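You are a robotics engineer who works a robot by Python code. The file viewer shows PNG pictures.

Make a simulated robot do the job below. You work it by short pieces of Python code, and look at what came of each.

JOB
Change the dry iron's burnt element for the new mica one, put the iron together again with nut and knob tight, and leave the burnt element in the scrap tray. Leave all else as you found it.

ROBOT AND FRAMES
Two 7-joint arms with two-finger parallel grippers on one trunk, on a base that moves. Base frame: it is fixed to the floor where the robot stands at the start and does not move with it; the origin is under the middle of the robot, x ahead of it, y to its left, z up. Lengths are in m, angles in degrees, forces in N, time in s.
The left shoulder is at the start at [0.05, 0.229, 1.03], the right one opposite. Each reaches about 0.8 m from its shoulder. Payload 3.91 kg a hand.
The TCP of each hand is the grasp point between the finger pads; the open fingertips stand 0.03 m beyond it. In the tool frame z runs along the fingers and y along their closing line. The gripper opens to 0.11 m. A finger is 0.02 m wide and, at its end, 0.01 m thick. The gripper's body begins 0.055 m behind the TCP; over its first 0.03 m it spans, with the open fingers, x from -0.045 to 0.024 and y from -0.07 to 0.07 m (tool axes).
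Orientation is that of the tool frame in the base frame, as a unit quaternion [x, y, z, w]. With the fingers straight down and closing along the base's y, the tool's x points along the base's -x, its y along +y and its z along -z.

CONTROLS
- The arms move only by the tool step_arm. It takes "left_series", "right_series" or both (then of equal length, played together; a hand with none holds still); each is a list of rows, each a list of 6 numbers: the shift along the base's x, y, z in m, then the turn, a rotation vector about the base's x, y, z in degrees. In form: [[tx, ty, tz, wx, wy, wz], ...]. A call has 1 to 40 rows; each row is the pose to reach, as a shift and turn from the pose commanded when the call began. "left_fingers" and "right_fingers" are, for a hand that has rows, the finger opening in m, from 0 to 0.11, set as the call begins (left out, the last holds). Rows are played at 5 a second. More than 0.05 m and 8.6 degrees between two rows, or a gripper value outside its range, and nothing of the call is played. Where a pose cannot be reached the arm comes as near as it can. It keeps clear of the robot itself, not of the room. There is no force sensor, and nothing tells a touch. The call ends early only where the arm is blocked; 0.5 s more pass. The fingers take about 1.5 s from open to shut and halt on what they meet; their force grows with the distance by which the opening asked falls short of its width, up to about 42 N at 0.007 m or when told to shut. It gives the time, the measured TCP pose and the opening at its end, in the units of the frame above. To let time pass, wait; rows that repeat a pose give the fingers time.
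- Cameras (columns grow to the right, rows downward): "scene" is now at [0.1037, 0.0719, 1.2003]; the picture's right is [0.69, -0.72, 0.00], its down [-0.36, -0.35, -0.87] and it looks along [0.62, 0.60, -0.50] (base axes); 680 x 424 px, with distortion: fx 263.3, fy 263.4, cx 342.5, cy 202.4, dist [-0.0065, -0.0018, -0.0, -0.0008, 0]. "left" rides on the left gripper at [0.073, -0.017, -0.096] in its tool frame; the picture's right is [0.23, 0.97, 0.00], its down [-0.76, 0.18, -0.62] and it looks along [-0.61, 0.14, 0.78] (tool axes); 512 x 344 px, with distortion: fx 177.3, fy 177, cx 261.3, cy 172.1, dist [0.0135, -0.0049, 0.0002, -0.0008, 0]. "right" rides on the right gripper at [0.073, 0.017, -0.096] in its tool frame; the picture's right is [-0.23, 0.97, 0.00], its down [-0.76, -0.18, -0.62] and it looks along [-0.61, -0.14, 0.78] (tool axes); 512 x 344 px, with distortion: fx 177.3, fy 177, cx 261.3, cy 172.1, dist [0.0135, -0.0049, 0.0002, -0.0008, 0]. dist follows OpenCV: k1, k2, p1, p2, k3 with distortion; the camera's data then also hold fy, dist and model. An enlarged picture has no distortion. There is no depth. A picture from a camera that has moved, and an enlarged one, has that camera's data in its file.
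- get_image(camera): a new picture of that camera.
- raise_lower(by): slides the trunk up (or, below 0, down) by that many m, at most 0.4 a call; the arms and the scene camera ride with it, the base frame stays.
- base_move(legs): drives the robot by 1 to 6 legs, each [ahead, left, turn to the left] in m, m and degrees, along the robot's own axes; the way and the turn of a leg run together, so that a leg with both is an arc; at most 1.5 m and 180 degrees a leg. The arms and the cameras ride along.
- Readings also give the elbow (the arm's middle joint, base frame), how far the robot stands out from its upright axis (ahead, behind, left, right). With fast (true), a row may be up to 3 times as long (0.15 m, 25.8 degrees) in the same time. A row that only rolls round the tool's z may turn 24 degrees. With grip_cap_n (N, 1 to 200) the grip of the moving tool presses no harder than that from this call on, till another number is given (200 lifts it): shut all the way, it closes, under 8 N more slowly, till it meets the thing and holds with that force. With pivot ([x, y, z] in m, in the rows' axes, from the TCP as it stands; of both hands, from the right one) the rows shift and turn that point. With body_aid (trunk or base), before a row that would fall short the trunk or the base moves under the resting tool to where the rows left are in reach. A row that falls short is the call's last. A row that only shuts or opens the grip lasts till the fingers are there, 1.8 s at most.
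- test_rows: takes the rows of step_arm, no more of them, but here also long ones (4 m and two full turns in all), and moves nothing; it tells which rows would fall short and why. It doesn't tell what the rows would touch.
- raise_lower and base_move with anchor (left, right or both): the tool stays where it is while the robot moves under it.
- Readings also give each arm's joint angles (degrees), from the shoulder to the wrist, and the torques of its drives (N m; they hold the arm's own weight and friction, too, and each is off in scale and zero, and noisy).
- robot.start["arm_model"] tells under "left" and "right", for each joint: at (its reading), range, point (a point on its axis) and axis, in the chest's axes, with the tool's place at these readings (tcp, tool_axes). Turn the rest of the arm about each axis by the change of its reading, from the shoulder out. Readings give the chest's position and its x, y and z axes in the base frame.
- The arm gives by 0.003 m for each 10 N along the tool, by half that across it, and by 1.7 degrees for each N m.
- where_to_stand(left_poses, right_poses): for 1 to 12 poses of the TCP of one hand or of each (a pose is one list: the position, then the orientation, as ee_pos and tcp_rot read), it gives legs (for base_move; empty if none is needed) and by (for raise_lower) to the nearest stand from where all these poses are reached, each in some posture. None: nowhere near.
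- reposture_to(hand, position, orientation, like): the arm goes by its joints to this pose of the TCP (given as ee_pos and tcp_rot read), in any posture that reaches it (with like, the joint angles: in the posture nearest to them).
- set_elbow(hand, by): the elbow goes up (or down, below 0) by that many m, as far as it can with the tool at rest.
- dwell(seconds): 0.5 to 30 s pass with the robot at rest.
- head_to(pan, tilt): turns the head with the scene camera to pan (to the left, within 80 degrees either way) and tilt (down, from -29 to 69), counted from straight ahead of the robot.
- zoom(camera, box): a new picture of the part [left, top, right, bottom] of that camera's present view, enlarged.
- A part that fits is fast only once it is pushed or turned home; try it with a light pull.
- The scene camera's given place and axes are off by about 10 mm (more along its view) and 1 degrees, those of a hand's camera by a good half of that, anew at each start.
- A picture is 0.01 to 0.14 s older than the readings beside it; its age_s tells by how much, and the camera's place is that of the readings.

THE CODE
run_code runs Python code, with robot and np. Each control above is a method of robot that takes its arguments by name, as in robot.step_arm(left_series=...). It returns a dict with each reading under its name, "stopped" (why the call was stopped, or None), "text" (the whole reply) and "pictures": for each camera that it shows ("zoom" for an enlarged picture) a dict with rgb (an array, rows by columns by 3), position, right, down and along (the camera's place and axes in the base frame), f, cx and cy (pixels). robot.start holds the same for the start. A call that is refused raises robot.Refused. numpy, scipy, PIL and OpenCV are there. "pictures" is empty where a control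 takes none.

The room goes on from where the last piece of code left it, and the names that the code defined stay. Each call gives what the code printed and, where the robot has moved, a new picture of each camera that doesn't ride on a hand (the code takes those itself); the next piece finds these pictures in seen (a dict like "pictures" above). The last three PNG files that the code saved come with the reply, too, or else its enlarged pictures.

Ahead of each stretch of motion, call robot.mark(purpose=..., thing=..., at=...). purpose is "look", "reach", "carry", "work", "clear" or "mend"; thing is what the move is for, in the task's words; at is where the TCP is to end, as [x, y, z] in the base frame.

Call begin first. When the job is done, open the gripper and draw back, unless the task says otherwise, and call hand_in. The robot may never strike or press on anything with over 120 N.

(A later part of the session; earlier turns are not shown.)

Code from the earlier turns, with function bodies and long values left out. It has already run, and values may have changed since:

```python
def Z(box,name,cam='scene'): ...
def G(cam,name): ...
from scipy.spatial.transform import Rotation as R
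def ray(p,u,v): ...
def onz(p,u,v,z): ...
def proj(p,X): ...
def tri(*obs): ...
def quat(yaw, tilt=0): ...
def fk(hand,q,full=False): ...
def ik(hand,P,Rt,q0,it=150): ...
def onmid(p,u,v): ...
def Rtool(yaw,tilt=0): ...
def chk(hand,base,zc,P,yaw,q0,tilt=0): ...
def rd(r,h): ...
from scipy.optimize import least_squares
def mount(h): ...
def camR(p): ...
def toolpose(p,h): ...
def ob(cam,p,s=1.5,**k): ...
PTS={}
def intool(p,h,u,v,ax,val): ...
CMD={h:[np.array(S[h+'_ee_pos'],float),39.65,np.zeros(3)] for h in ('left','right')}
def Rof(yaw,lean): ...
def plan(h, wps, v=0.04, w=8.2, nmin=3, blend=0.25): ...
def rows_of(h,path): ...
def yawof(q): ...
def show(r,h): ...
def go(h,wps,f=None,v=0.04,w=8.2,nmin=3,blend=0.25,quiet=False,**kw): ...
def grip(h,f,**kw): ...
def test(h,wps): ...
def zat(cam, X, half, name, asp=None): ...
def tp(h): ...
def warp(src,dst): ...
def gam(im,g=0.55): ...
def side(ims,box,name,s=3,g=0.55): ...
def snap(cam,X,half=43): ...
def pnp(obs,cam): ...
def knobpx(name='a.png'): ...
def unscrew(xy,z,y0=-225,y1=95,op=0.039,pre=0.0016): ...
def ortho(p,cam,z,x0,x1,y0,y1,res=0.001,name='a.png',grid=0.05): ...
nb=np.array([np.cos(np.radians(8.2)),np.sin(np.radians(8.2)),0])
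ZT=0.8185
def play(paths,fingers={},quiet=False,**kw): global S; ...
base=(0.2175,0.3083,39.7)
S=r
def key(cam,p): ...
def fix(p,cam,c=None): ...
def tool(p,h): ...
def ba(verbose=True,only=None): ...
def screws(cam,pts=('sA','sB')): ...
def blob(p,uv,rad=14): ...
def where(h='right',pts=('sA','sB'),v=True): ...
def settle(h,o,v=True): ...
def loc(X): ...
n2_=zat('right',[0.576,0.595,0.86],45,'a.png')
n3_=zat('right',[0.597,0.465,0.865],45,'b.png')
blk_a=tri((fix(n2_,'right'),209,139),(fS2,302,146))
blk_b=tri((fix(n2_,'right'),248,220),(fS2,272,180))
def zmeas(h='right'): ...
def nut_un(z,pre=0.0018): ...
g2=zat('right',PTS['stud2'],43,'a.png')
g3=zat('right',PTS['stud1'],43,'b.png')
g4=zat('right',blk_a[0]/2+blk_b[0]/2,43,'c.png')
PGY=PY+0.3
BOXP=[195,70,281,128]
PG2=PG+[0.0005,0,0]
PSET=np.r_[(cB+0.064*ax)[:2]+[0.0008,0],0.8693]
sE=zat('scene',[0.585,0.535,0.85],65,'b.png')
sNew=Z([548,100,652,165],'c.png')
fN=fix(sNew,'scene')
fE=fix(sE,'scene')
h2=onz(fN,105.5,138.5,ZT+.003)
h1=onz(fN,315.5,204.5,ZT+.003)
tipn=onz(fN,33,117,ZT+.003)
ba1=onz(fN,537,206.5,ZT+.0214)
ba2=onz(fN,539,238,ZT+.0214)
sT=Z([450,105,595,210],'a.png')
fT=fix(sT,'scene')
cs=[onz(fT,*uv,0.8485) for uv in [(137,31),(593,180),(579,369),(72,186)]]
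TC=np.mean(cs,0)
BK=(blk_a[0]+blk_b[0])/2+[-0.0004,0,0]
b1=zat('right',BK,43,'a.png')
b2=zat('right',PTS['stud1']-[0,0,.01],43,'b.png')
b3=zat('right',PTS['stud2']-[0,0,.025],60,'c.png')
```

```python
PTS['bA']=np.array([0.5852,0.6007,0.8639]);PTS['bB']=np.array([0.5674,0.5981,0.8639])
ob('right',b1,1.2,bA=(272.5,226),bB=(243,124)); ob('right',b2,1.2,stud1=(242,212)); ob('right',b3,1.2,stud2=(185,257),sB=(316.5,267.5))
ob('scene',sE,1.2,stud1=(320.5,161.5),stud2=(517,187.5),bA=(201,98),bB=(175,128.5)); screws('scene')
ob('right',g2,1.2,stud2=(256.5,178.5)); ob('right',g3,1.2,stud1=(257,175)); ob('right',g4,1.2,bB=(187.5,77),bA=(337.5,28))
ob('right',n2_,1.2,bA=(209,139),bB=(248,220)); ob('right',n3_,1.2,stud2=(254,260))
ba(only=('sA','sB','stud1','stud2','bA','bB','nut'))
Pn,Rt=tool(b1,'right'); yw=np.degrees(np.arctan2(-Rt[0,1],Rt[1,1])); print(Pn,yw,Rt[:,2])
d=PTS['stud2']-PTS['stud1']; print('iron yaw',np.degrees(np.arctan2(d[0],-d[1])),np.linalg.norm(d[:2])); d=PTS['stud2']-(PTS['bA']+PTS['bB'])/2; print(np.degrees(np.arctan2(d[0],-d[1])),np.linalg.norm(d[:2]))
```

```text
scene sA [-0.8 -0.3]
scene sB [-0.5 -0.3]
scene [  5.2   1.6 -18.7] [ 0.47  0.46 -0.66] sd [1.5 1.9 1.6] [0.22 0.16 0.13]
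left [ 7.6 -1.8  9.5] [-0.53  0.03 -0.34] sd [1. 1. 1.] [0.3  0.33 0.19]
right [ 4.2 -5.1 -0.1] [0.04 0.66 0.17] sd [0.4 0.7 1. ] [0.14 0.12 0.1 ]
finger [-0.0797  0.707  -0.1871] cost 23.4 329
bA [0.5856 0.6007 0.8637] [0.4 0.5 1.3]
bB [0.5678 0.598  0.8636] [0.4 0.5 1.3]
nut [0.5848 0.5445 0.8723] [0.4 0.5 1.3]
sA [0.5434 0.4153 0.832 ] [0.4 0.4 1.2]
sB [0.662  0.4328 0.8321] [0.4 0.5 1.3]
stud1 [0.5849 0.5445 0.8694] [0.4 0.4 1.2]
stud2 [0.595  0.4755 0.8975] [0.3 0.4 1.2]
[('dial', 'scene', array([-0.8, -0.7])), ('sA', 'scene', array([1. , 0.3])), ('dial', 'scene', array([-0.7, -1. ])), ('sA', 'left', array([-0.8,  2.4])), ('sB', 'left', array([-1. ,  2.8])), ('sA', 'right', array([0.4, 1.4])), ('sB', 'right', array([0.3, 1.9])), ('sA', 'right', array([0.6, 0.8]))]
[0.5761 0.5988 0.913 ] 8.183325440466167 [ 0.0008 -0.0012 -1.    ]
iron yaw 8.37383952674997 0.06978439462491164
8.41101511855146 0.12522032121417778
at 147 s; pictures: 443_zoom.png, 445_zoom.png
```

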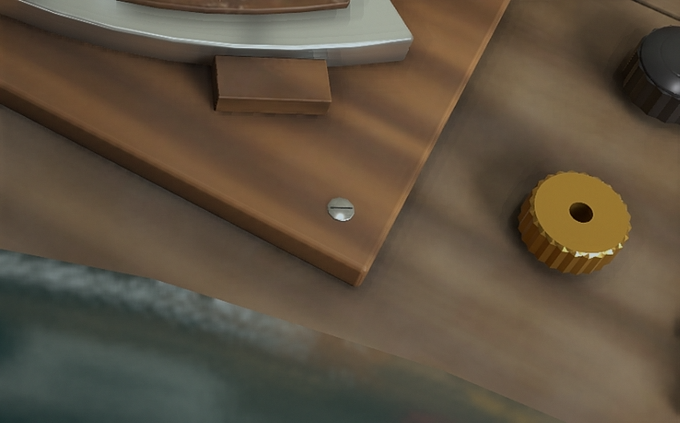

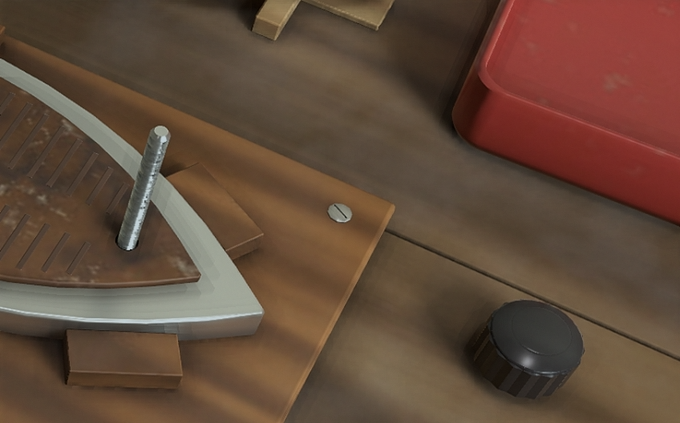

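```python
EG=np.array([0.5778,0.5999,0.879])
go('right',[(EG,8.6)],v=0.016)
grip('right',0.0)
eb0=G('right','a.png')
robot.mark(purpose='carry',thing='burnt element (to the scrap tray)',at=[0.826,0.27,0.856])
go('right',[(EG+[0,0,0.03],None)],v=0.010)
eb1=G('right','b.png')
zat('scene',[0.585,0.535,0.865],68,'c.png');
```

```text
right t 148.1 stop None pos [0.5773, 0.5997, 0.8799] err mm [-0.5 -0.2  0.9] yaw 8.1 cmd 8.6 z-axis [ 0.002 -0.002 -1.   ] gap 0.0355
   q [86.6, 14.3, -89.7, 87.1, -93.3, 89.3, -75.5] tq [14.04, 0.7, 7.9, 0.56, -0.01, -0.14, -0.12] chest z 1.0932
right t 148.9 stop None pos [0.5775, 0.5999, 0.8797] err mm [-0.3  0.   0.7] yaw 8.1 cmd 8.6 z-axis [ 0.002 -0.002 -1.   ] gap 0.0141
   q [86.6, 14.2, -89.8, 87.1, -93.3, 89.3, -75.6] tq [13.71, 1.0, 8.02, 0.66, 0.04, -0.09, -0.12] chest z 1.0932
right t 150.3 stop None pos [0.5777, 0.5995, 0.9085] err mm [-0.1 -0.4 -0.5] yaw 8.1 cmd 8.6 z-axis [ 0.    -0.002 -1.   ] gap 0.0141
   q [89.2, 14.2, -87.8, 87.1, -90.9, 92.0, -75.5] tq [14.23, 0.65, 8.36, 0.22, 0.08, -0.07, -0.14] chest z 1.0932
at 150 s; pictures: scene, a.png, b.png, c.png
```

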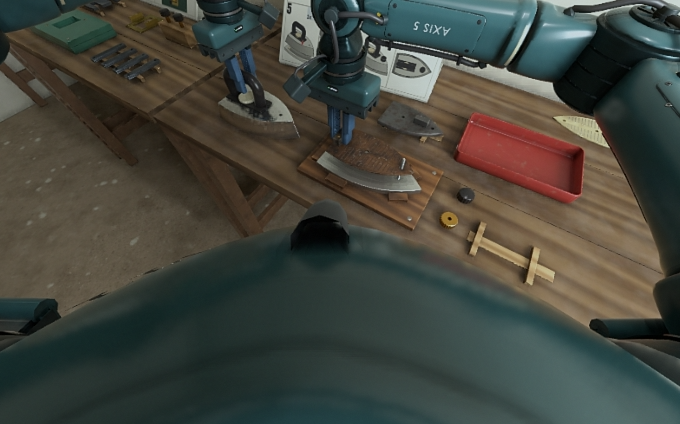

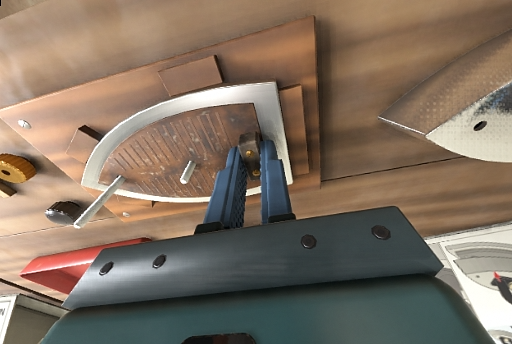

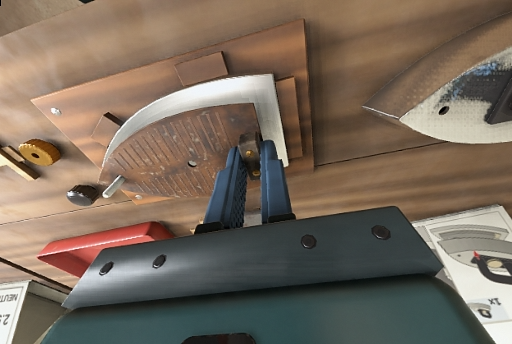

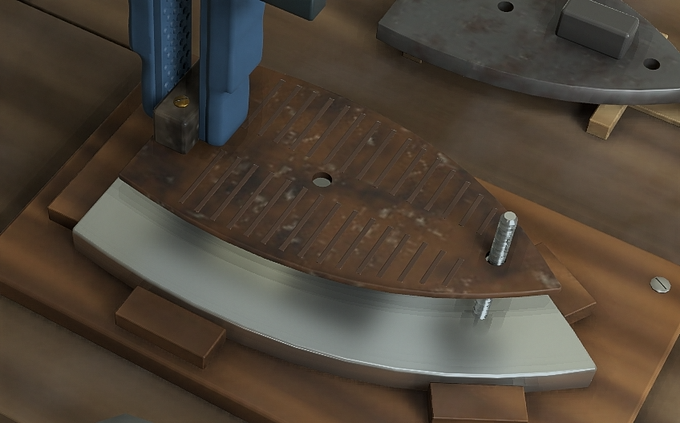

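```python
TS=np.array([0.804,0.385,0.8583])
robot.mark(purpose='carry',thing='burnt element (to the scrap tray)',at=TS.tolist())
go('right',[(EG+[0,0,0.08],None),((TS[0]-0.01,TS[1]+0.01,0.95),11.3),((TS[0],TS[1],0.872),11.3)],v=0.03,blend=0.22)
G('right','a.png')
zat('scene',[0.815,0.325,0.84],75,'b.png');
```

```text
right t 153.9 stop None pos [0.8023, 0.3841, 0.8723] err mm [-1.7 -0.9  0.3] yaw 10.9 cmd 11.3 z-axis [ 0.    -0.002 -1.   ] gap 0.0141
   q [83.6, 55.1, -86.5, 90.5, -93.8, 88.5, -115.8] tq [12.01, 2.16, 8.05, 0.63, -0.01, -0.15, -0.06] chest z 1.0934
at 154 s; pictures: scene, a.png, b.png
```

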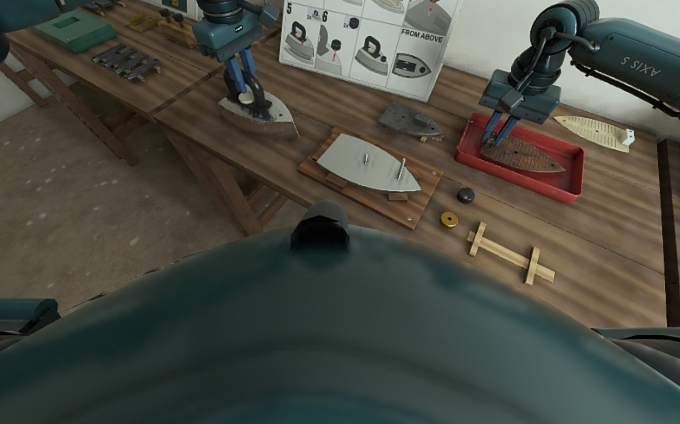

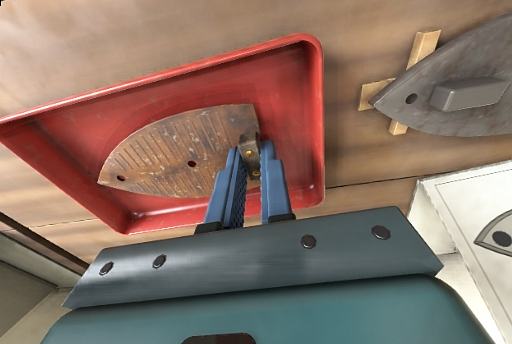

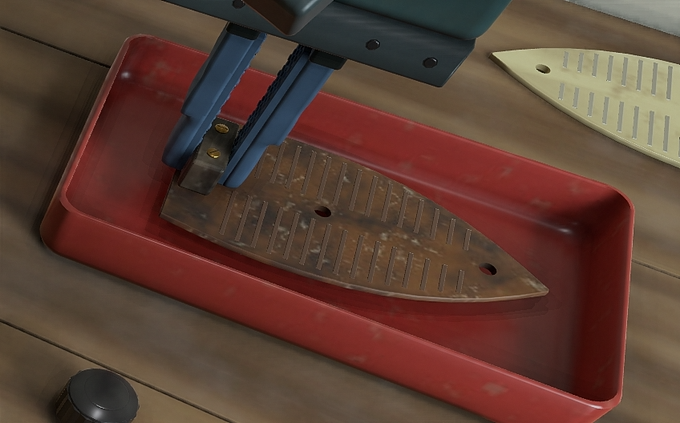

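```python
go('right',[((TS[0]+0.001,TS[1],0.8577),None)],v=0.008)
robot.mark(purpose='clear',thing='burnt element',at=[TS[0],TS[1],0.92])
grip('right',0.036)
def Rof(yaw,lean): return R.from_euler('z',yaw,degrees=True)*R.from_rotvec(np.radians(lean))*R.from_quat([0,1,0,0])
def rows_of(h,path):
    R0=Rof(CMD[h][1],CMD[h][2]); out=[]
    for x in path:
        rv=np.degrees((Rof(x[3],x[4:])*R0.inv()).as_rotvec())
        if np.allclose(x[4:],CMD[h][2]): rv=[0,0,x[3]-CMD[h][1]]
        out.append([round(float(a),5) for a in np.r_[x[:3]-CMD[h][0],rv]])
    return out
NB=(ba1+ba2)/2; un=np.array([np.cos(np.radians(10.6)),np.sin(np.radians(10.6)),0])
for th in (12,15,18):
    s_,c_=np.sin(np.radians(th)),np.cos(np.radians(th)); L=(0,-th,0)
    Pg=np.r_[NB[:2],ZT+.003+.0022+.01*s_+.03*c_]+(0.002-.03*s_)*un
    print(th,Pg,chk('right',base,1.093,Pg,10.6,[84,55,-86,90,-94,88,-116],th)[0].round(0))
    test('right',[((TS[0],TS[1],0.93),11),(Pg+[-0.015,0,0.05],10.6,L),(Pg,10.6,L),(Pg+[-0.01,0,0.06],10.6,L),((0.8,0.4,0.97),-80,L),((0.583,0.6,0.96),-171.6,L),((0.583,0.6,0.879),-171.6,L)])
zat('scene',[0.815,0.325,0.84],75,'b.png');
```

```text
right t 154.9 stop None pos [0.8045, 0.3847, 0.8596] err mm [-0.5 -0.3  1.9] yaw 10.9 cmd 11.3 z-axis [ 0.    -0.002 -1.   ] gap 0.0141
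   q [82.3, 54.8, -86.9, 89.8, -94.6, 86.9, -116.2] tq [10.45, 1.91, 7.44, 0.2, 0.13, -0.3, -0.14] chest z 1.0926
right t 155.7 stop None pos [0.8042, 0.3842, 0.858] err mm [-0.8 -0.8  0.3] yaw 10.9 cmd 11.3 z-axis [ 0.    -0.004 -1.   ] gap 0.0358
   q [82.2, 54.7, -87.0, 89.7, -94.6, 86.8, -116.2] tq [12.18, 1.39, 8.38, 0.27, 0.04, -0.1, -0.11] chest z 1.0925
12 [1.0324 0.152  0.8551] [  82.   58.  -86.   35.  -91.   73. -172.]
right hand would fall short: row 6, 7 (row 6: joint 7 at its end (1 is at the shoulder); short by 0.103 m and 94.0 degrees; another posture of the arm reaches the last pose; with body_aid the robot looks for a place from which the rows are in reach)
15 [1.0309 0.1518 0.8553] [  80.   62.  -84.   42.  -93.   70. -171.]
right hand would fall short: row 6, 7 (row 6: joint 7 at its end (1 is at the shoulder); short by 0.104 m and 94.0 degrees; another posture of the arm reaches the last pose; with body_aid the robot looks for a place from which the rows are in reach)
18 [1.0295 0.1515 0.8553] [  79.   66.  -85.   48.  -94.   66. -167.]
right hand would fall short: row 6, 7 (row 6: joint 7 at its end (1 is at the shoulder); short by 0.103 m and 94.0 degrees; another posture of the arm reaches the last pose; with body_aid the robot looks for a place from which the rows are in reach)
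at 156 s; pictures: scene, b.png
```

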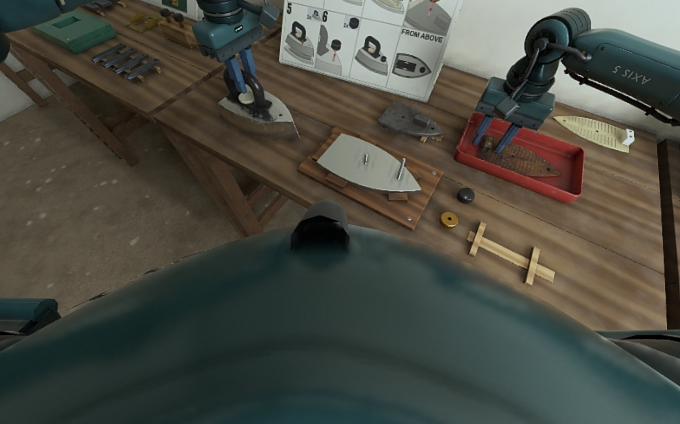

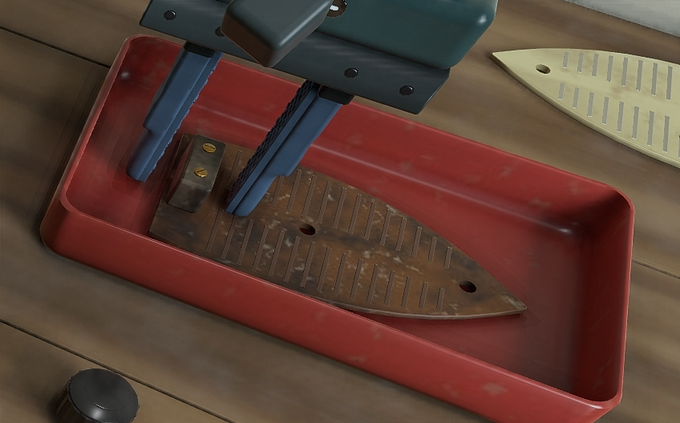

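```python
th=18; s_,c_=np.sin(np.radians(th)),np.cos(np.radians(th)); L=np.array([0,-th,0.])
Pg=np.r_[NB[:2],ZT+.003+.0022+.01*s_+.03*c_]+(0.002-.03*s_)*un
robot.mark(purpose='reach',thing='new mica element (terminal block)',at=Pg.tolist())
go('right',[((TS[0],TS[1],0.93),11.3,np.zeros(3)),(Pg+[-0.035,0.0,0.07],10.6,L),(Pg+[-0.012,-0.002,0.037],10.6,L)],v=0.035,blend=0.4)
pN=G('right','a.png')
w1=zat('right',NB,43,'b.png'); w2=zat('right',(h1+h2)/2,60,'c.png')
print([proj(fix(w1,'right'),X) for X in (ba1,ba2)],[proj(fix(w2,'right'),X) for X in (h1,h2)])
```

```text
right t 158.9 stop None pos [1.0163, 0.1502, 0.8924] err mm [-1.2  0.7  0.1] yaw 10.6 cmd 10.6 z-axis [ 0.3    0.058 -0.952] gap 0.0358
   q [81.0, 69.5, -80.0, 55.7, -98.3, 72.3, -164.0] tq [10.39, 3.79, 6.84, 0.71, -0.18, -0.46, -0.07] chest z 1.0926
[array([266.3997, 210.8089]), array([239.6895, 134.7152])] [array([ 95.7111, 207.1386]), array([429.0805, 133.5534])]
at 159 s; pictures: scene, a.png, b.png, c.png
```

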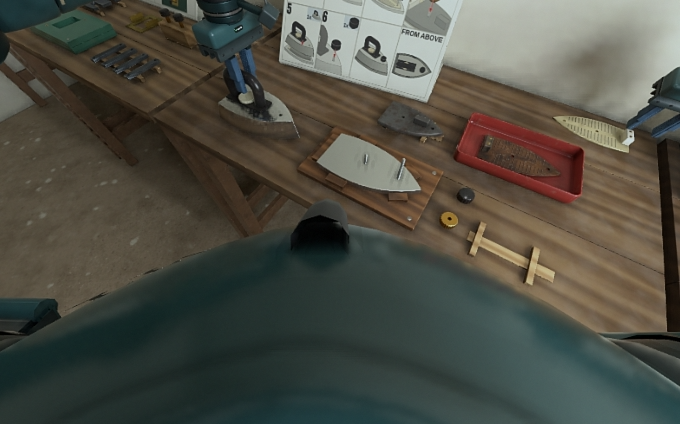

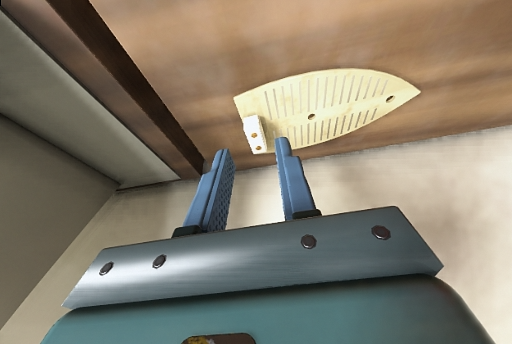

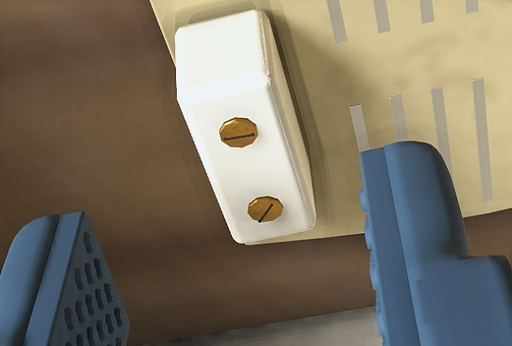

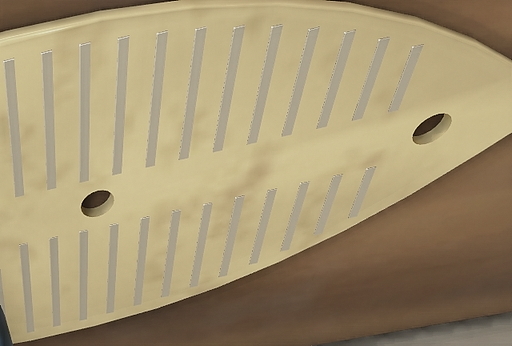

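```python
EM={'h1':np.array([0,0,0.]),'h2':np.array([0.070,0,0]),'s+':np.array([-0.0555,0.009,0.0182]),'s-':np.array([-0.0555,-0.009,0.0182])}
def fitel(obs,x0,free=(0,1,2,3)):
    def mk(v): x=np.array(x0,float); x[list(free)]=v; return x
    def f(v):
        x=mk(v); Rm=R.from_euler('zyx',[0,x[4],x[5]],degrees=True); Rm=R.from_euler('z',x[3],degrees=True)*Rm
        return np.concatenate([proj(q,x[:3]+Rm.apply(EM[n]))-uv for q,n,uv in obs])
    s=least_squares(f,np.array(x0,float)[list(free)],x_scale=np.array([.001,.001,.001,1,1,1])[list(free)]); return mk(s.x),s.fun.round(1)
fw1,fw2=fix(w1,'right'),fix(w2,'right')
x,res=fitel([(fw2,'h1',(97,203.5)),(fw2,'h2',(432,128.5)),(fw1,'s-',(265,209.5)),(fw1,'s+',(238.5,132.5))],[*h1,100.6,0,0]); print(x,res)
Pn,Rt=tool(w1,'right'); yw=np.degrees(np.arctan2(-Rt[0,1],Rt[1,1])); print(Pn,Pn-CMD['right'][0],yw,Rt[:,1])
```

```text
[  1.0264   0.2072   0.8216 100.3385   0.       0.    ] [ 0.6 -1.6 -0.4  0.4 -0.2  0.4  0.1  0.4]
[1.017  0.1482 0.8912] [-0.0005 -0.0013 -0.0011] 10.397687777026446 [-0.1805  0.9836  0.002 ]
at 159 s; pictures: none, as the robot has not moved
```

```python
ea=np.array([np.cos(np.radians(x[3])),np.sin(np.radians(x[3])),0]); NB2=x[:3]-0.0555*ea
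Pg=np.r_[NB2[:2],x[2]+.0022+.01*s_+.03*c_]+(0.002-.03*s_)*un+[0.0005,0.001,0.0008]
NY=x[3]-90+0.2
go('right',[(Pg,NY,L)],v=0.014)
grip('right',0.0)
pN2=G('right','a.png')
def holes():
    Ph,Rh=tool(robot.get_image(camera='right')['pictures']['right'],'right')
    return Ph,Rh
w3=zat('right',x[:3],43,'b.png'); w4=zat('right',x[:3]+0.07*ea,43,'c.png')
print(proj(fix(w3,'right'),x[:3]),proj(fix(w4,'right'),x[:3]+0.07*ea))
w5=snap('right',NB2+[0,0,.018])
```

```text
right t 160.4 stop None pos [1.0293, 0.1506, 0.8553] err mm [-0.5 -1.7 -0.9] yaw 10.5 cmd 10.5 z-axis [ 0.302  0.057 -0.952] gap 0.0358
   q [77.1, 65.6, -80.2, 48.8, -96.7, 67.6, -166.9] tq [10.4, 3.33, 6.63, 0.07, 0.06, -0.47, -0.18] chest z 1.0925
right t 161.1 stop None pos [1.0304, 0.1516, 0.8581] err mm [ 0.6 -0.7  1.9] yaw 10.5 cmd 10.5 z-axis [ 0.3    0.057 -0.952] gap 0.014
   q [77.2, 65.5, -80.1, 48.7, -96.8, 67.8, -166.9] tq [10.58, 3.51, 6.56, 0.4, -0.08, -0.42, -0.08] chest z 1.0926
[258.6186 173.2478] [255.2619 173.4531]
at 161 s; pictures: scene, a.png, b.png, c.png
```

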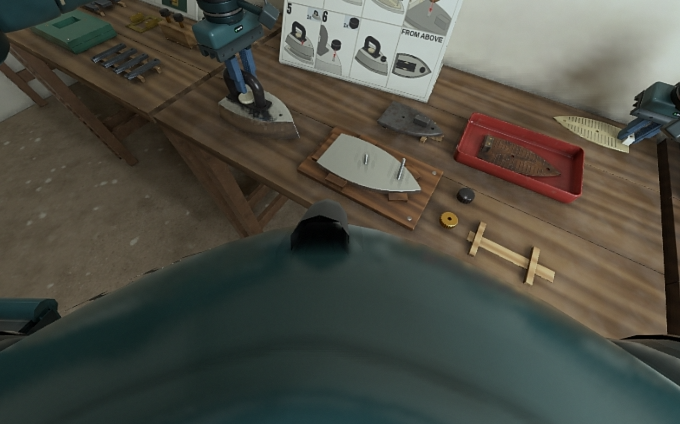

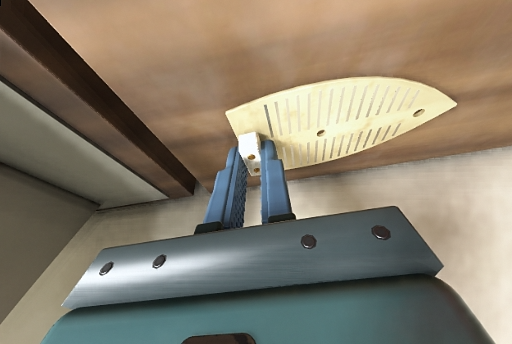

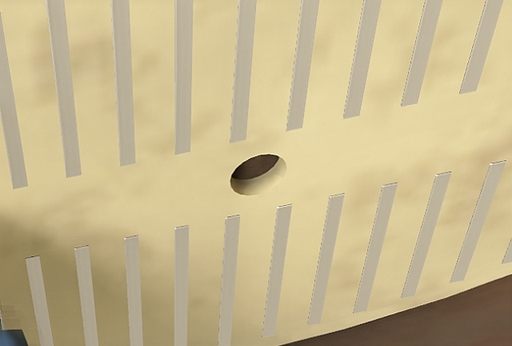

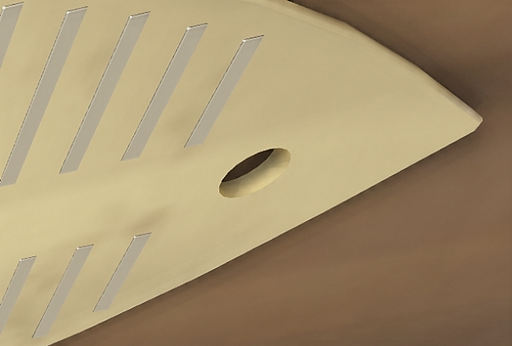

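```python
Ph,Rh=tool(w3,'right'); print(Ph)
def tray_(p,u,v):
    P,Rt=tool(p,'right'); o,d=ray(fix(p,'right'),u,v); return Rt.T@(o-P),Rt.T@d
for p,uv,yy in ((w3,(258.5,174.5),0.0555),(w4,(255,173),0.1255)):
    o,d=tray_(p,*uv); print('by plane',Rh.T@(onz(fix(p,'right'),*uv,x[2])-Ph),'by y',o+d*(yy-o[1])/d[1])
H1t=Rh.T@(onz(fix(w3,'right'),258.5,174.5,x[2])-Ph); H2t=Rh.T@(onz(fix(w4,'right'),255,173,x[2])-Ph)
BOX1=None
EY=-171.6
Rp=Rof(EY,L).as_matrix(); d=Rp@(H2t-H1t); print('axis',np.degrees(np.arctan2(d[0],-d[1])),d)
EY-=np.degrees(np.arctan2(d[0],-d[1]))-8.4; Rp=Rof(EY,L).as_matrix()
EP=np.r_[PTS['stud2'][:2],0.8455]-Rp@H2t; print(EY,EP)
robot.mark(purpose='carry',thing='new mica element (on to the studs)',at=EP.tolist())
go('right',[(Pg+[-0.01,0,0.06],NY,L),((0.90,0.21,0.96),-5,L),((0.73,0.42,0.965),-95,L)],v=0.04,blend=0.4) if False else None
wps=[(Pg+[-0.005,0,0.06],NY,L),((0.90,0.22,0.96),-15,L),((0.72,0.43,0.965),-105,L),(EP+[0.001,0,0.085],EY,L),(EP+[0.001,0,0.064],EY,L)]
pp=plan('right',wps,v=0.04,blend=0.4); print(len(pp))
play({'right':pp})
pE=G('right','a.png')
sE2=zat('scene',[0.59,0.51,0.895],57,'b.png')
```

```text
[1.029  0.1515 0.8562]
by plane [0.0032 0.0553 0.0353] by y [0.0028 0.0555 0.036 ]
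by plane [0.0035 0.1252 0.0352] by y [0.0033 0.1255 0.0355]
axis 8.6552346958056 [ 0.0105 -0.0691  0.    ]
-171.8552346958056 [0.5847 0.6005 0.8801]
27
right t 167.1 stop None pos [0.5838, 0.5992, 0.9446] err mm [-1.9 -1.3  0.5] yaw -172.1 cmd -171.9 z-axis [-0.308 -0.047 -0.95 ] gap 0.014
   q [101.9, 14.4, -102.1, 75.6, -58.5, 84.4, 89.3] tq [14.72, 1.59, 7.59, -0.86, 0.25, 0.01, -0.08] chest z 1.0918
at 167 s; pictures: scene, a.png, b.png
```

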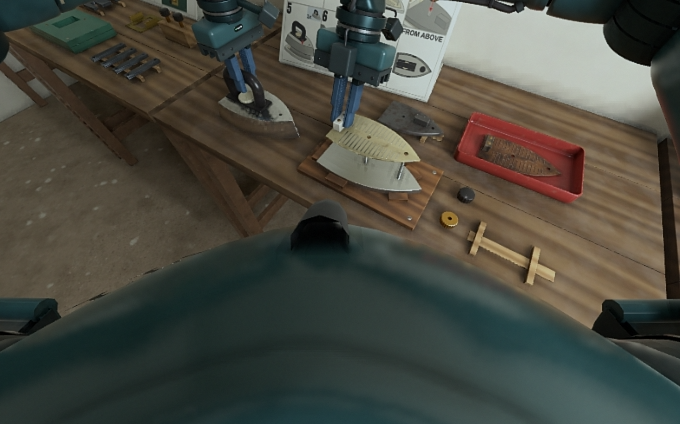

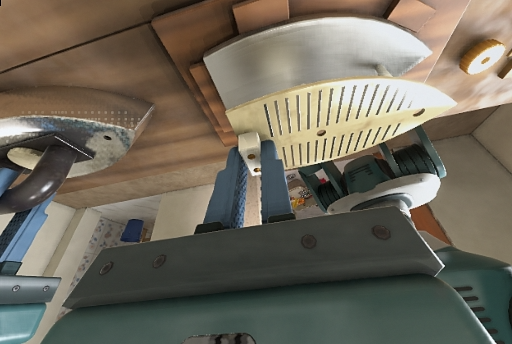

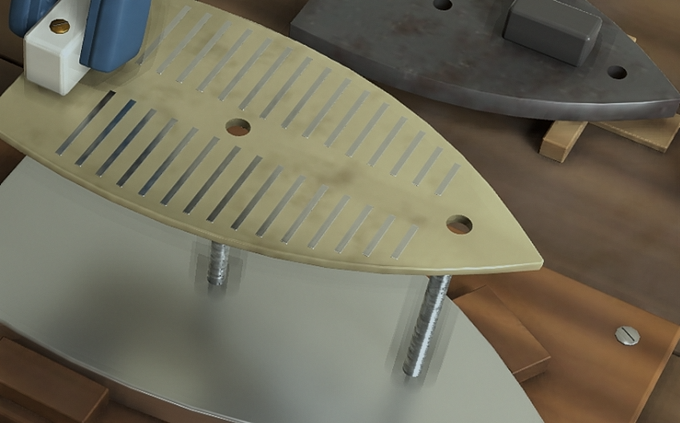

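```python
where('scene')
v1=Z([355,25,445,85],'a.png','right'); v2=Z([426,22,512,80],'b.png','right'); v3=Z([170,20,256,78],'c.png','right')
fs2=fix(sE2,'scene')
for z in (0.909,0.910,0.911): print(z,onz(fs2,238,127,z),onz(fs2,459.5,224.5,z))
Ph,Rh=tool(v1,'right'); print(Ph,Ph+Rh@H1t,Ph+Rh@H2t)
print(PTS['stud1'],PTS['stud2'])
print(proj(fix(v1,'right'),[0.595,0.4755,0.8425]),proj(fix(v1,'right'),[0.6016,0.429,0.8424]))
print('stud bases in scene',proj(fs2,[0.595,0.4755,0.8425]),proj(fs2,[0.5849,0.5445,0.8425]))
```

```text
scene corr [ 0. -0.  0.] [-0.01 -0.    0.01] [ 0.1  0.  -0.1 -0. ]
0.909 [0.586  0.5448 0.909 ] [0.5958 0.475  0.909 ]
0.91 [0.5851 0.5442 0.91  ] [0.5949 0.4747 0.91  ]
0.911 [0.5842 0.5437 0.911 ] [0.5939 0.4744 0.911 ]
[0.5859 0.5999 0.9446] [0.5857 0.5439 0.9101] [0.5955 0.4746 0.9104]
[0.5849 0.5445 0.8694] [0.595  0.4755 0.8975]
[122.4535 243.7972] [432.1431 166.8275]
stud bases in scene [410.8271 371.9015] [216.5816 281.2251]
at 167 s; pictures: a.png, b.png, c.png
```

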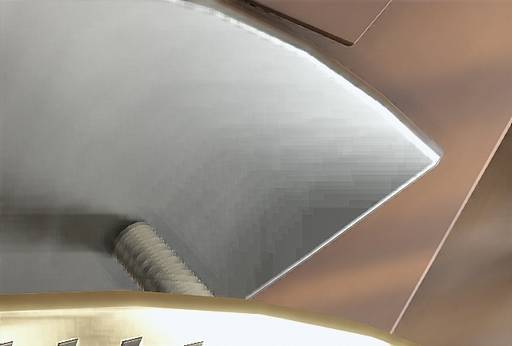

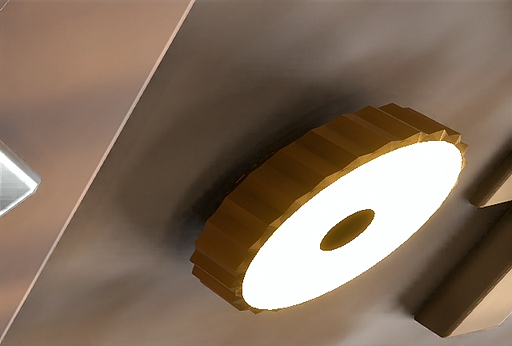

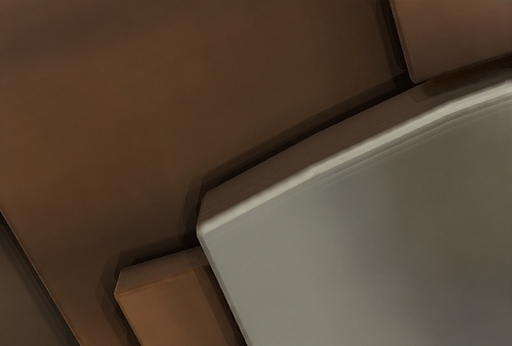

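```python
sn=zat('scene',[0.585,0.361,0.83],57,'a.png'); fsn=fix(sn,'scene')
im=sn['rgb'].astype(int); u0=proj(fsn,[0.5848,0.361,0.8355]); print(u0)
sh=zat('scene',[0.58,0.6,0.845],57,'b.png')
fb3=fix(b3,'right'); print('sole tip',tri((fE,607,347),(fb3,166,137),(fix(n3_,'right'),412,91)))
print('heel far corner',onz(fE,192,54,0.8425))
print('stud2 base earlier',onz(fb3,318,111,0.8455))
```

```text
[346.7838 200.3876]
sole tip (array([0.6018, 0.4294, 0.8428]), [0.0001, 0.0002, 0.0002])
heel far corner [0.6186 0.6329 0.8425]
stud2 base earlier [0.5958 0.4745 0.8455]
at 167 s; pictures: a.png, b.png
```

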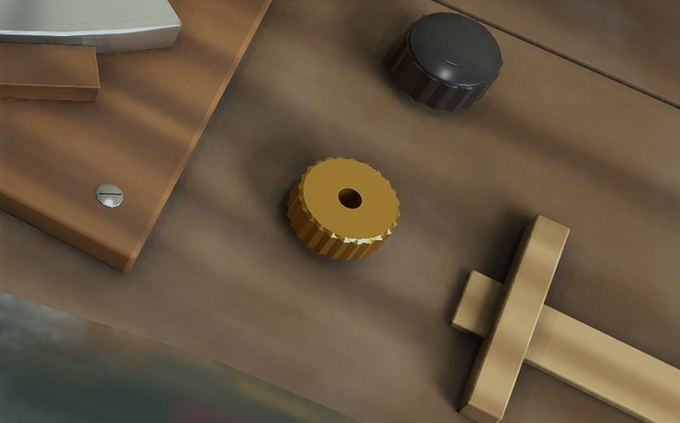

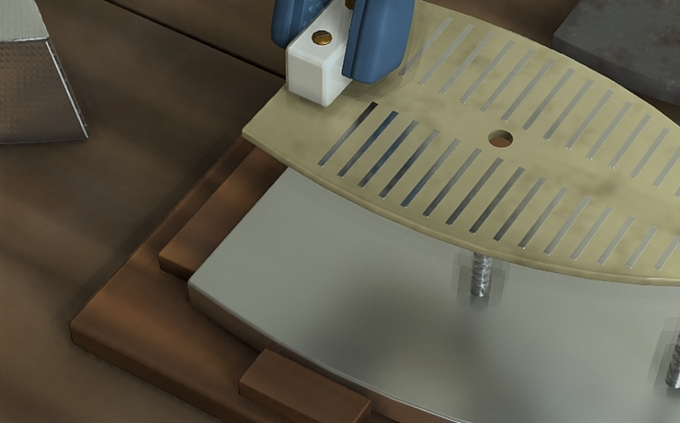

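```python
NUTT=onz(fsn,350,198.5,ZT+0.017); print('nut on bench',NUTT)
PTS['soletip']=np.array([0.6018,0.4294,0.8428]); HEELF=onz(fE,192,54,0.8425)
u3=zat('right',Ph+Rh@H1t,43,'a.png'); u4=zat('right',Ph+Rh@H2t,43,'b.png')
print(proj(fix(u3,'right'),Ph+Rh@H1t),proj(fix(u4,'right'),Ph+Rh@H2t))
marks=[(v1,np.array([0.595,0.4755,0.8425]),np.array([132,238])),(v1,PTS['soletip'],np.array([436,160])),(v2,NUTT,np.array([348,229.5])),(v3,HEELF,np.array([200,231]))]
Pn=settle('right',marks)
Ph,Rh=tool(v1,'right'); print(Ph+Rh@H1t,Ph+Rh@H2t)
for Ht,uv in ((H1t,(238,127)),(H2t,(459.5,224.5))):
    X=Ph+Rh@Ht; print(tri((fs2,*uv),(fix(v1,'right'),*proj(fix(v1,'right'),X))))
```

```text
nut on bench [0.586  0.3606 0.8355]
[258.5 174.5] [255. 173.]
TCP by marks [0.5848 0.6001 0.9445] minus cmd [-0.9 -0.4  0.5] res [-3.   1.   3.2  2.2 -1.  -2.9  0.5 -0.3] yaw -172.05 [-0.305  -0.0438]
[0.5847 0.5442 0.91  ] [0.5947 0.475  0.9101]
(array([0.585 , 0.5442, 0.9102]), [0.0001, 0.0001])
(array([0.5947, 0.4748, 0.91  ]), [0.0001, 0.0001])
at 167 s; pictures: a.png, b.png
```

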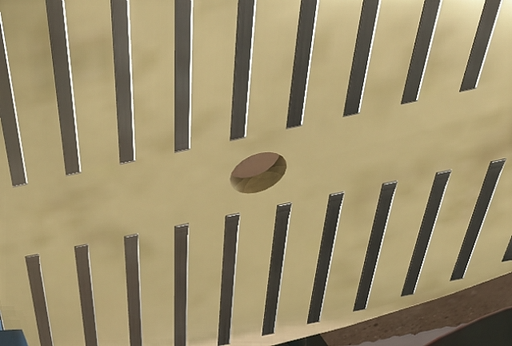

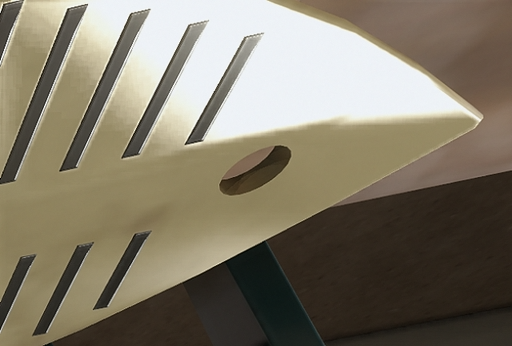

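```python
EC=CMD['right'][0].copy()+[0,0.0006,0]
go('right',[(EC-[0,0,0.021],None)],v=0.006)
where('scene')
sE3=zat('scene',[0.59,0.51,0.885],57,'b.png')
u4=zat('right',PTS['stud2']-[0,0,.008],43,'a.png')
```

```text
right t 168.6 stop None pos [0.5832, 0.602, 0.9236] err mm [-2.5  0.9  0.5] yaw -172.1 cmd -171.9 z-axis [-0.308 -0.047 -0.95 ] gap 0.014
   q [99.9, 14.2, -103.0, 75.6, -59.8, 82.5, 88.9] tq [14.41, 1.2, 7.86, -1.13, 0.31, -0.1, -0.14] chest z 1.0918
scene corr [ 0.  -0.1  0. ] [-0.01 -0.01  0.  ] [ 0.2  0.1 -0.1 -0.1]
at 169 s; pictures: scene, b.png, a.png
```

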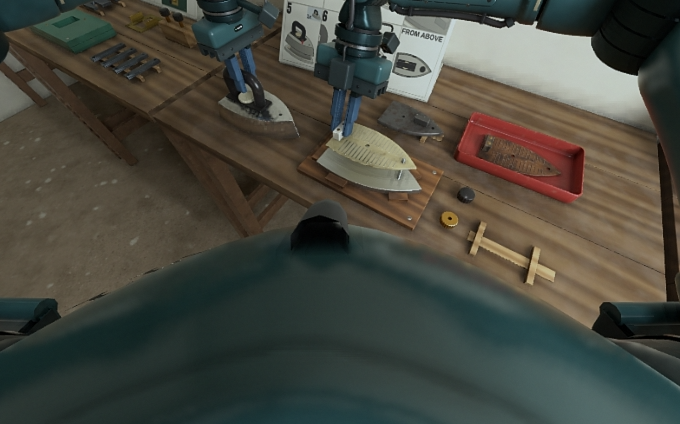

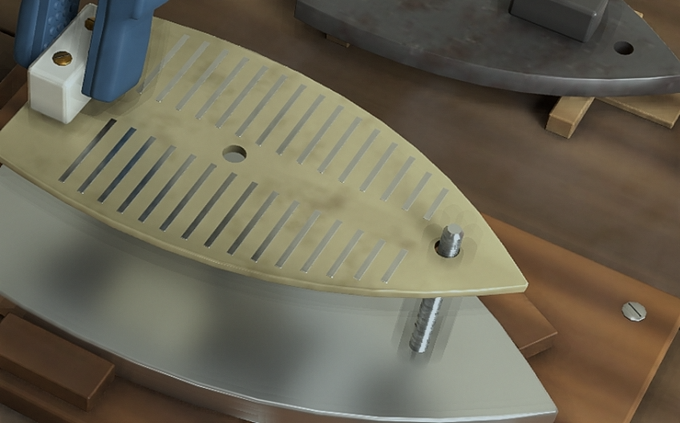

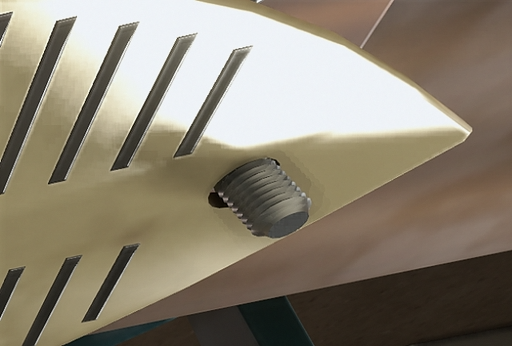

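```python
f3=fix(sE3,'scene')
a=onz(f3,446.5,248,0.889); b=onz(f3,234,153.5,0.889); print(a,b,'h1 rel h2',b-a,'studs',PTS['stud1']-PTS['stud2'])
EC2=EC+[0.0002,-0.0003,0]
go('right',[(np.r_[EC2[:2],0.8935],None)],v=0.007)
sE4=zat('scene',[0.585,0.53,0.86],57,'b.png')
u4=zat('right',PTS['stud1']-[0,0,.008],43,'a.png')
```

```text
[0.5951 0.4761 0.889 ] [0.585  0.5453 0.889 ] h1 rel h2 [-0.0102  0.0692  0.    ] studs [-0.0102  0.069  -0.028 ]
right t 170.3 stop None pos [0.5844, 0.601, 0.8943] err mm [-1.5  0.2  0.8] yaw -172.1 cmd -171.9 z-axis [-0.308 -0.047 -0.95 ] gap 0.014
   q [97.3, 14.2, -104.4, 75.8, -61.7, 79.9, 88.3] tq [14.59, 1.6, 7.74, -0.28, 0.37, -0.15, -0.15] chest z 1.0918
at 170 s; pictures: scene, b.png, a.png
```

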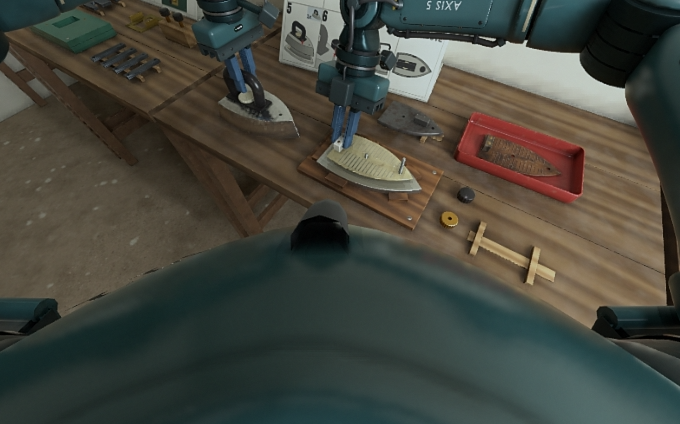

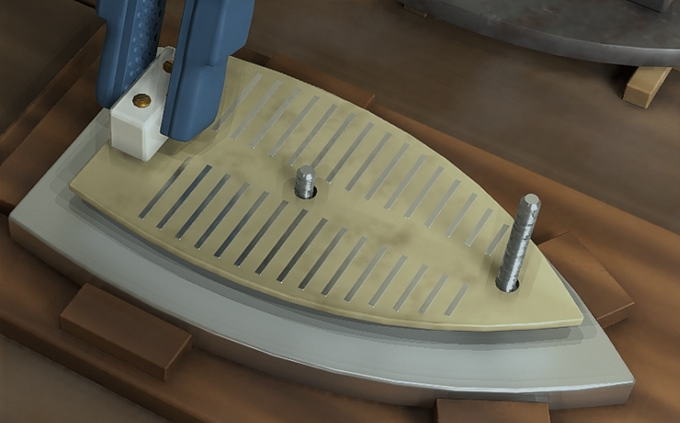

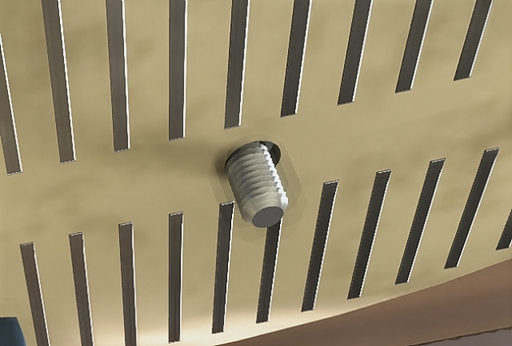

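```python
go('right',[(np.r_[EC2[:2]+[0,0.0001],0.8793],None)],v=0.007)
robot.mark(purpose='clear',thing='new mica element',at=[EC2[0],EC2[1],0.94])
grip('right',0.036)
robot.mark(purpose='reach',thing='pressure plate (lug)',at=PSET.tolist())
Z0=np.zeros(3)
go('right',[((EC2[0]+0.004,EC2[1],0.94),EY+5,L),((PSET[0]-0.02,PSET[1]+0.005,0.94),-90,Z0),((PSET[0],PSET[1],0.895),PGY,Z0)],v=0.035,blend=0.35)
where('scene')
sE5=zat('scene',[0.585,0.535,0.85],65,'a.png')
gp5=Z([190,60,300,200],'b.png','right')
f5=fix(sE5,'scene'); print(proj(f5,[0.5856,0.6007,0.8637]),proj(f5,[0.5678,0.598,0.8637]),proj(f5,PTS['stud1']),proj(f5,PTS['stud2']))
```

```text
right t 171.3 stop None pos [0.5841, 0.6007, 0.8805] err mm [-1.8 -0.2  1.2] yaw -172.0 cmd -171.9 z-axis [-0.304 -0.045 -0.952] gap 0.014
   q [96.0, 14.0, -105.0, 75.6, -62.5, 78.7, 88.0] tq [12.89, 1.52, 7.03, -0.57, 0.05, -0.29, -0.15] chest z 1.0919
right t 172.1 stop None pos [0.5842, 0.6012, 0.8804] err mm [-1.7  0.3  1.1] yaw -172.0 cmd -171.9 z-axis [-0.304 -0.043 -0.952] gap 0.0358
   q [95.9, 14.0, -105.0, 75.6, -62.6, 78.6, 88.0] tq [14.63, 1.02, 7.61, -0.34, 0.34, -0.08, -0.16] chest z 1.0918
right t 175.5 stop None pos [0.7603, 0.5288, 0.8946] err mm [-0.9 -0.4 -0.4] yaw -81.6 cmd -81.3 z-axis [-0.003 -0.    -1.   ] gap 0.0358
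   q [96.9, 29.9, -102.7, 74.0, -81.4, 82.8, -15.9] tq [14.58, 0.7, 7.42, -0.22, -0.08, -0.16, -0.15] chest z 1.0916
scene corr [ 0.1  0.  -0. ] [ 0. -0.  0.] [ 0.1 -0.1 -0.1  0.1]
[201.5679  99.7854] [176.063  129.7541] [322.2196 163.4741] [519.1837 189.1043]
at 175 s; pictures: scene, a.png, b.png
```

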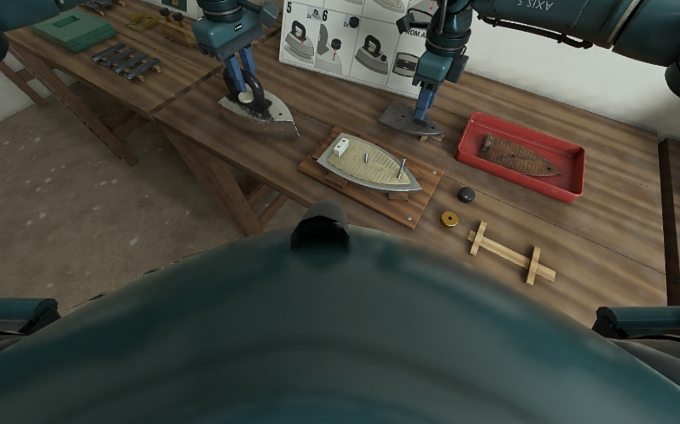

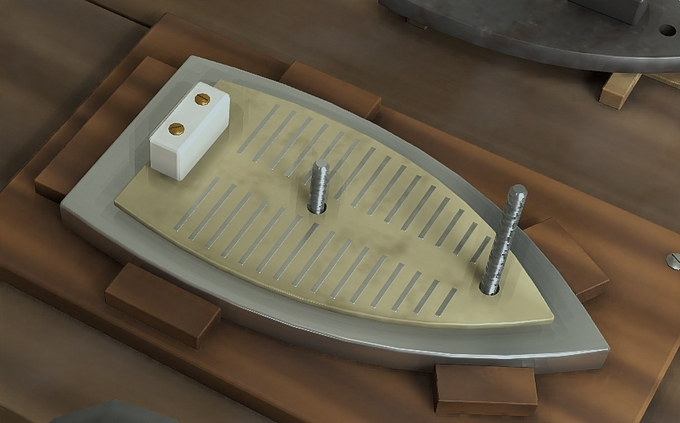

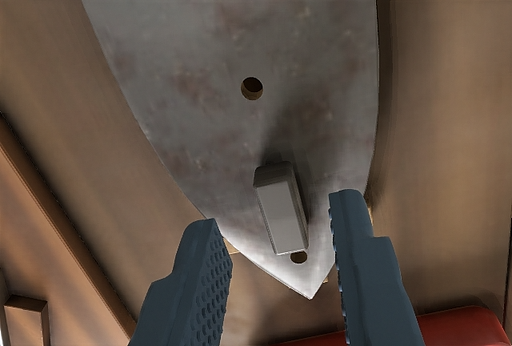

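```python
go('right',[(PSET+[0,0,0.0007],None)],v=0.014)
grip('right',0.0)
gp6=Z(BOXP,'a.png','right')
robot.mark(purpose='carry',thing='pressure plate (on to the studs)',at=PG2.tolist())
go('right',[((PSET[0],PSET[1],0.958),None),((PG2[0]+0.01,PG2[1],0.962),None),((PG2[0],PG2[1],0.949),None)],v=0.026,blend=0.25)
gp7=Z(BOXP,'b.png','right')
where('scene')
sP2=zat('scene',[0.59,0.51,0.895],60,'c.png')
```

```text
right t 176.6 stop None pos [0.7598, 0.5289, 0.8687] err mm [-1.4 -0.3 -0.3] yaw -81.7 cmd -81.3 z-axis [-0.003 -0.    -1.   ] gap 0.0358
   q [94.4, 29.6, -103.5, 73.6, -82.9, 80.4, -15.7] tq [14.96, 0.74, 7.48, -0.31, 0.07, -0.12, -0.15] chest z 1.0916
right t 177.4 stop None pos [0.76, 0.5291, 0.8687] err mm [-1.2 -0.1 -0.3] yaw -81.7 cmd -81.3 z-axis [-0.003 -0.    -1.   ] gap 0.0134
   q [94.4, 29.5, -103.5, 73.5, -82.9, 80.4, -15.8] tq [14.55, 1.07, 7.64, -0.15, 0.08, -0.15, -0.19] chest z 1.0916
right t 180.2 stop None pos [0.5913, 0.5085, 0.9492] err mm [-0.1  0.1  0.2] yaw -81.6 cmd -81.3 z-axis [-0.005 -0.006 -1.   ] gap 0.0133
   q [104.4, 30.4, -98.6, 106.8, -78.2, 85.5, 16.3] tq [13.89, 0.95, 9.66, -0.96, -0.03, -0.28, -0.15] chest z 1.0932
scene corr [ 0.  -0.1  0. ] [-0.01 -0.01  0.  ] [ 0.1  0.  -0.1 -0. ]
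at 180 s; pictures: scene, a.png, b.png, c.png
```

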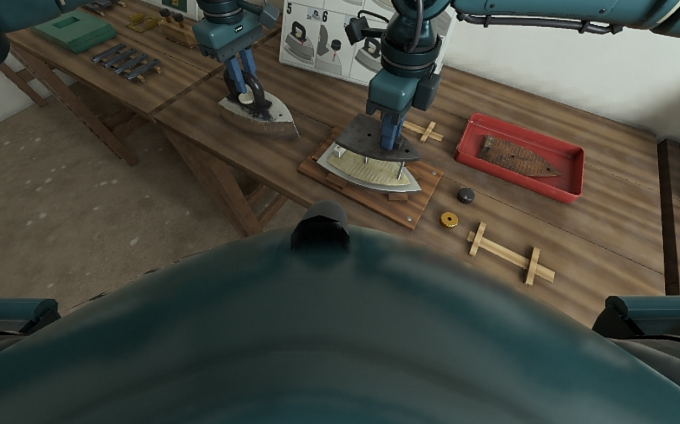

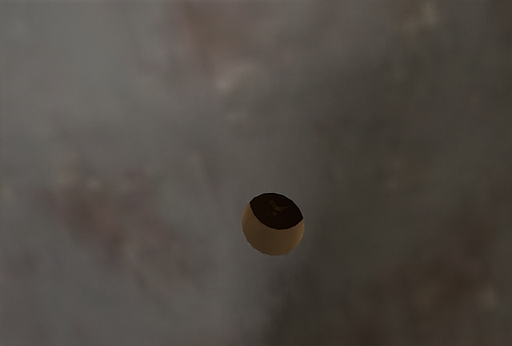

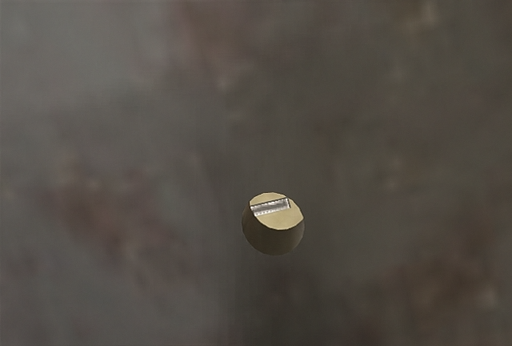

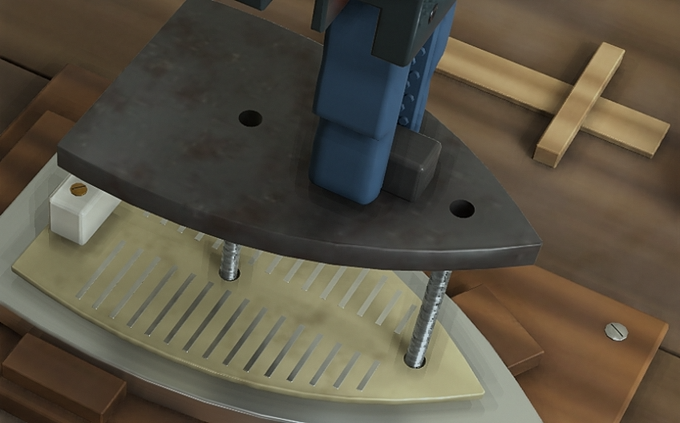

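```python
pP=G('right','a.png')
q1=zat('right',PTS['sB'],43,'b.png'); q2=zat('right',(PTS['bA']+PTS['bB'])/2,43,'c.png')
print(proj(fix(q1,'right'),PTS['sB']),proj(fix(q2,'right'),PTS['bA']),proj(fix(q2,'right'),PTS['bB']))
fp2=fix(sP2,'scene')
for z in (0.916,0.917,0.918): print(z,onz(fp2,250,119,z),onz(fp2,462,209,z))
print(tri((fp2,250,119),(fix(gp7,'right'),273,223.5)))
```

```text
[257.87   172.9926] [325.71   21.129] [187.2114  65.7689]
0.916 [0.5855 0.5447 0.916 ] [0.5962 0.4757 0.916 ]
0.917 [0.5846 0.5442 0.917 ] [0.5953 0.4753 0.917 ]
0.918 [0.5837 0.5436 0.918 ] [0.5943 0.475  0.918 ]
(array([0.586 , 0.5442, 0.9161]), [0.0007, 0.0007])
at 180 s; pictures: a.png, b.png, c.png
```

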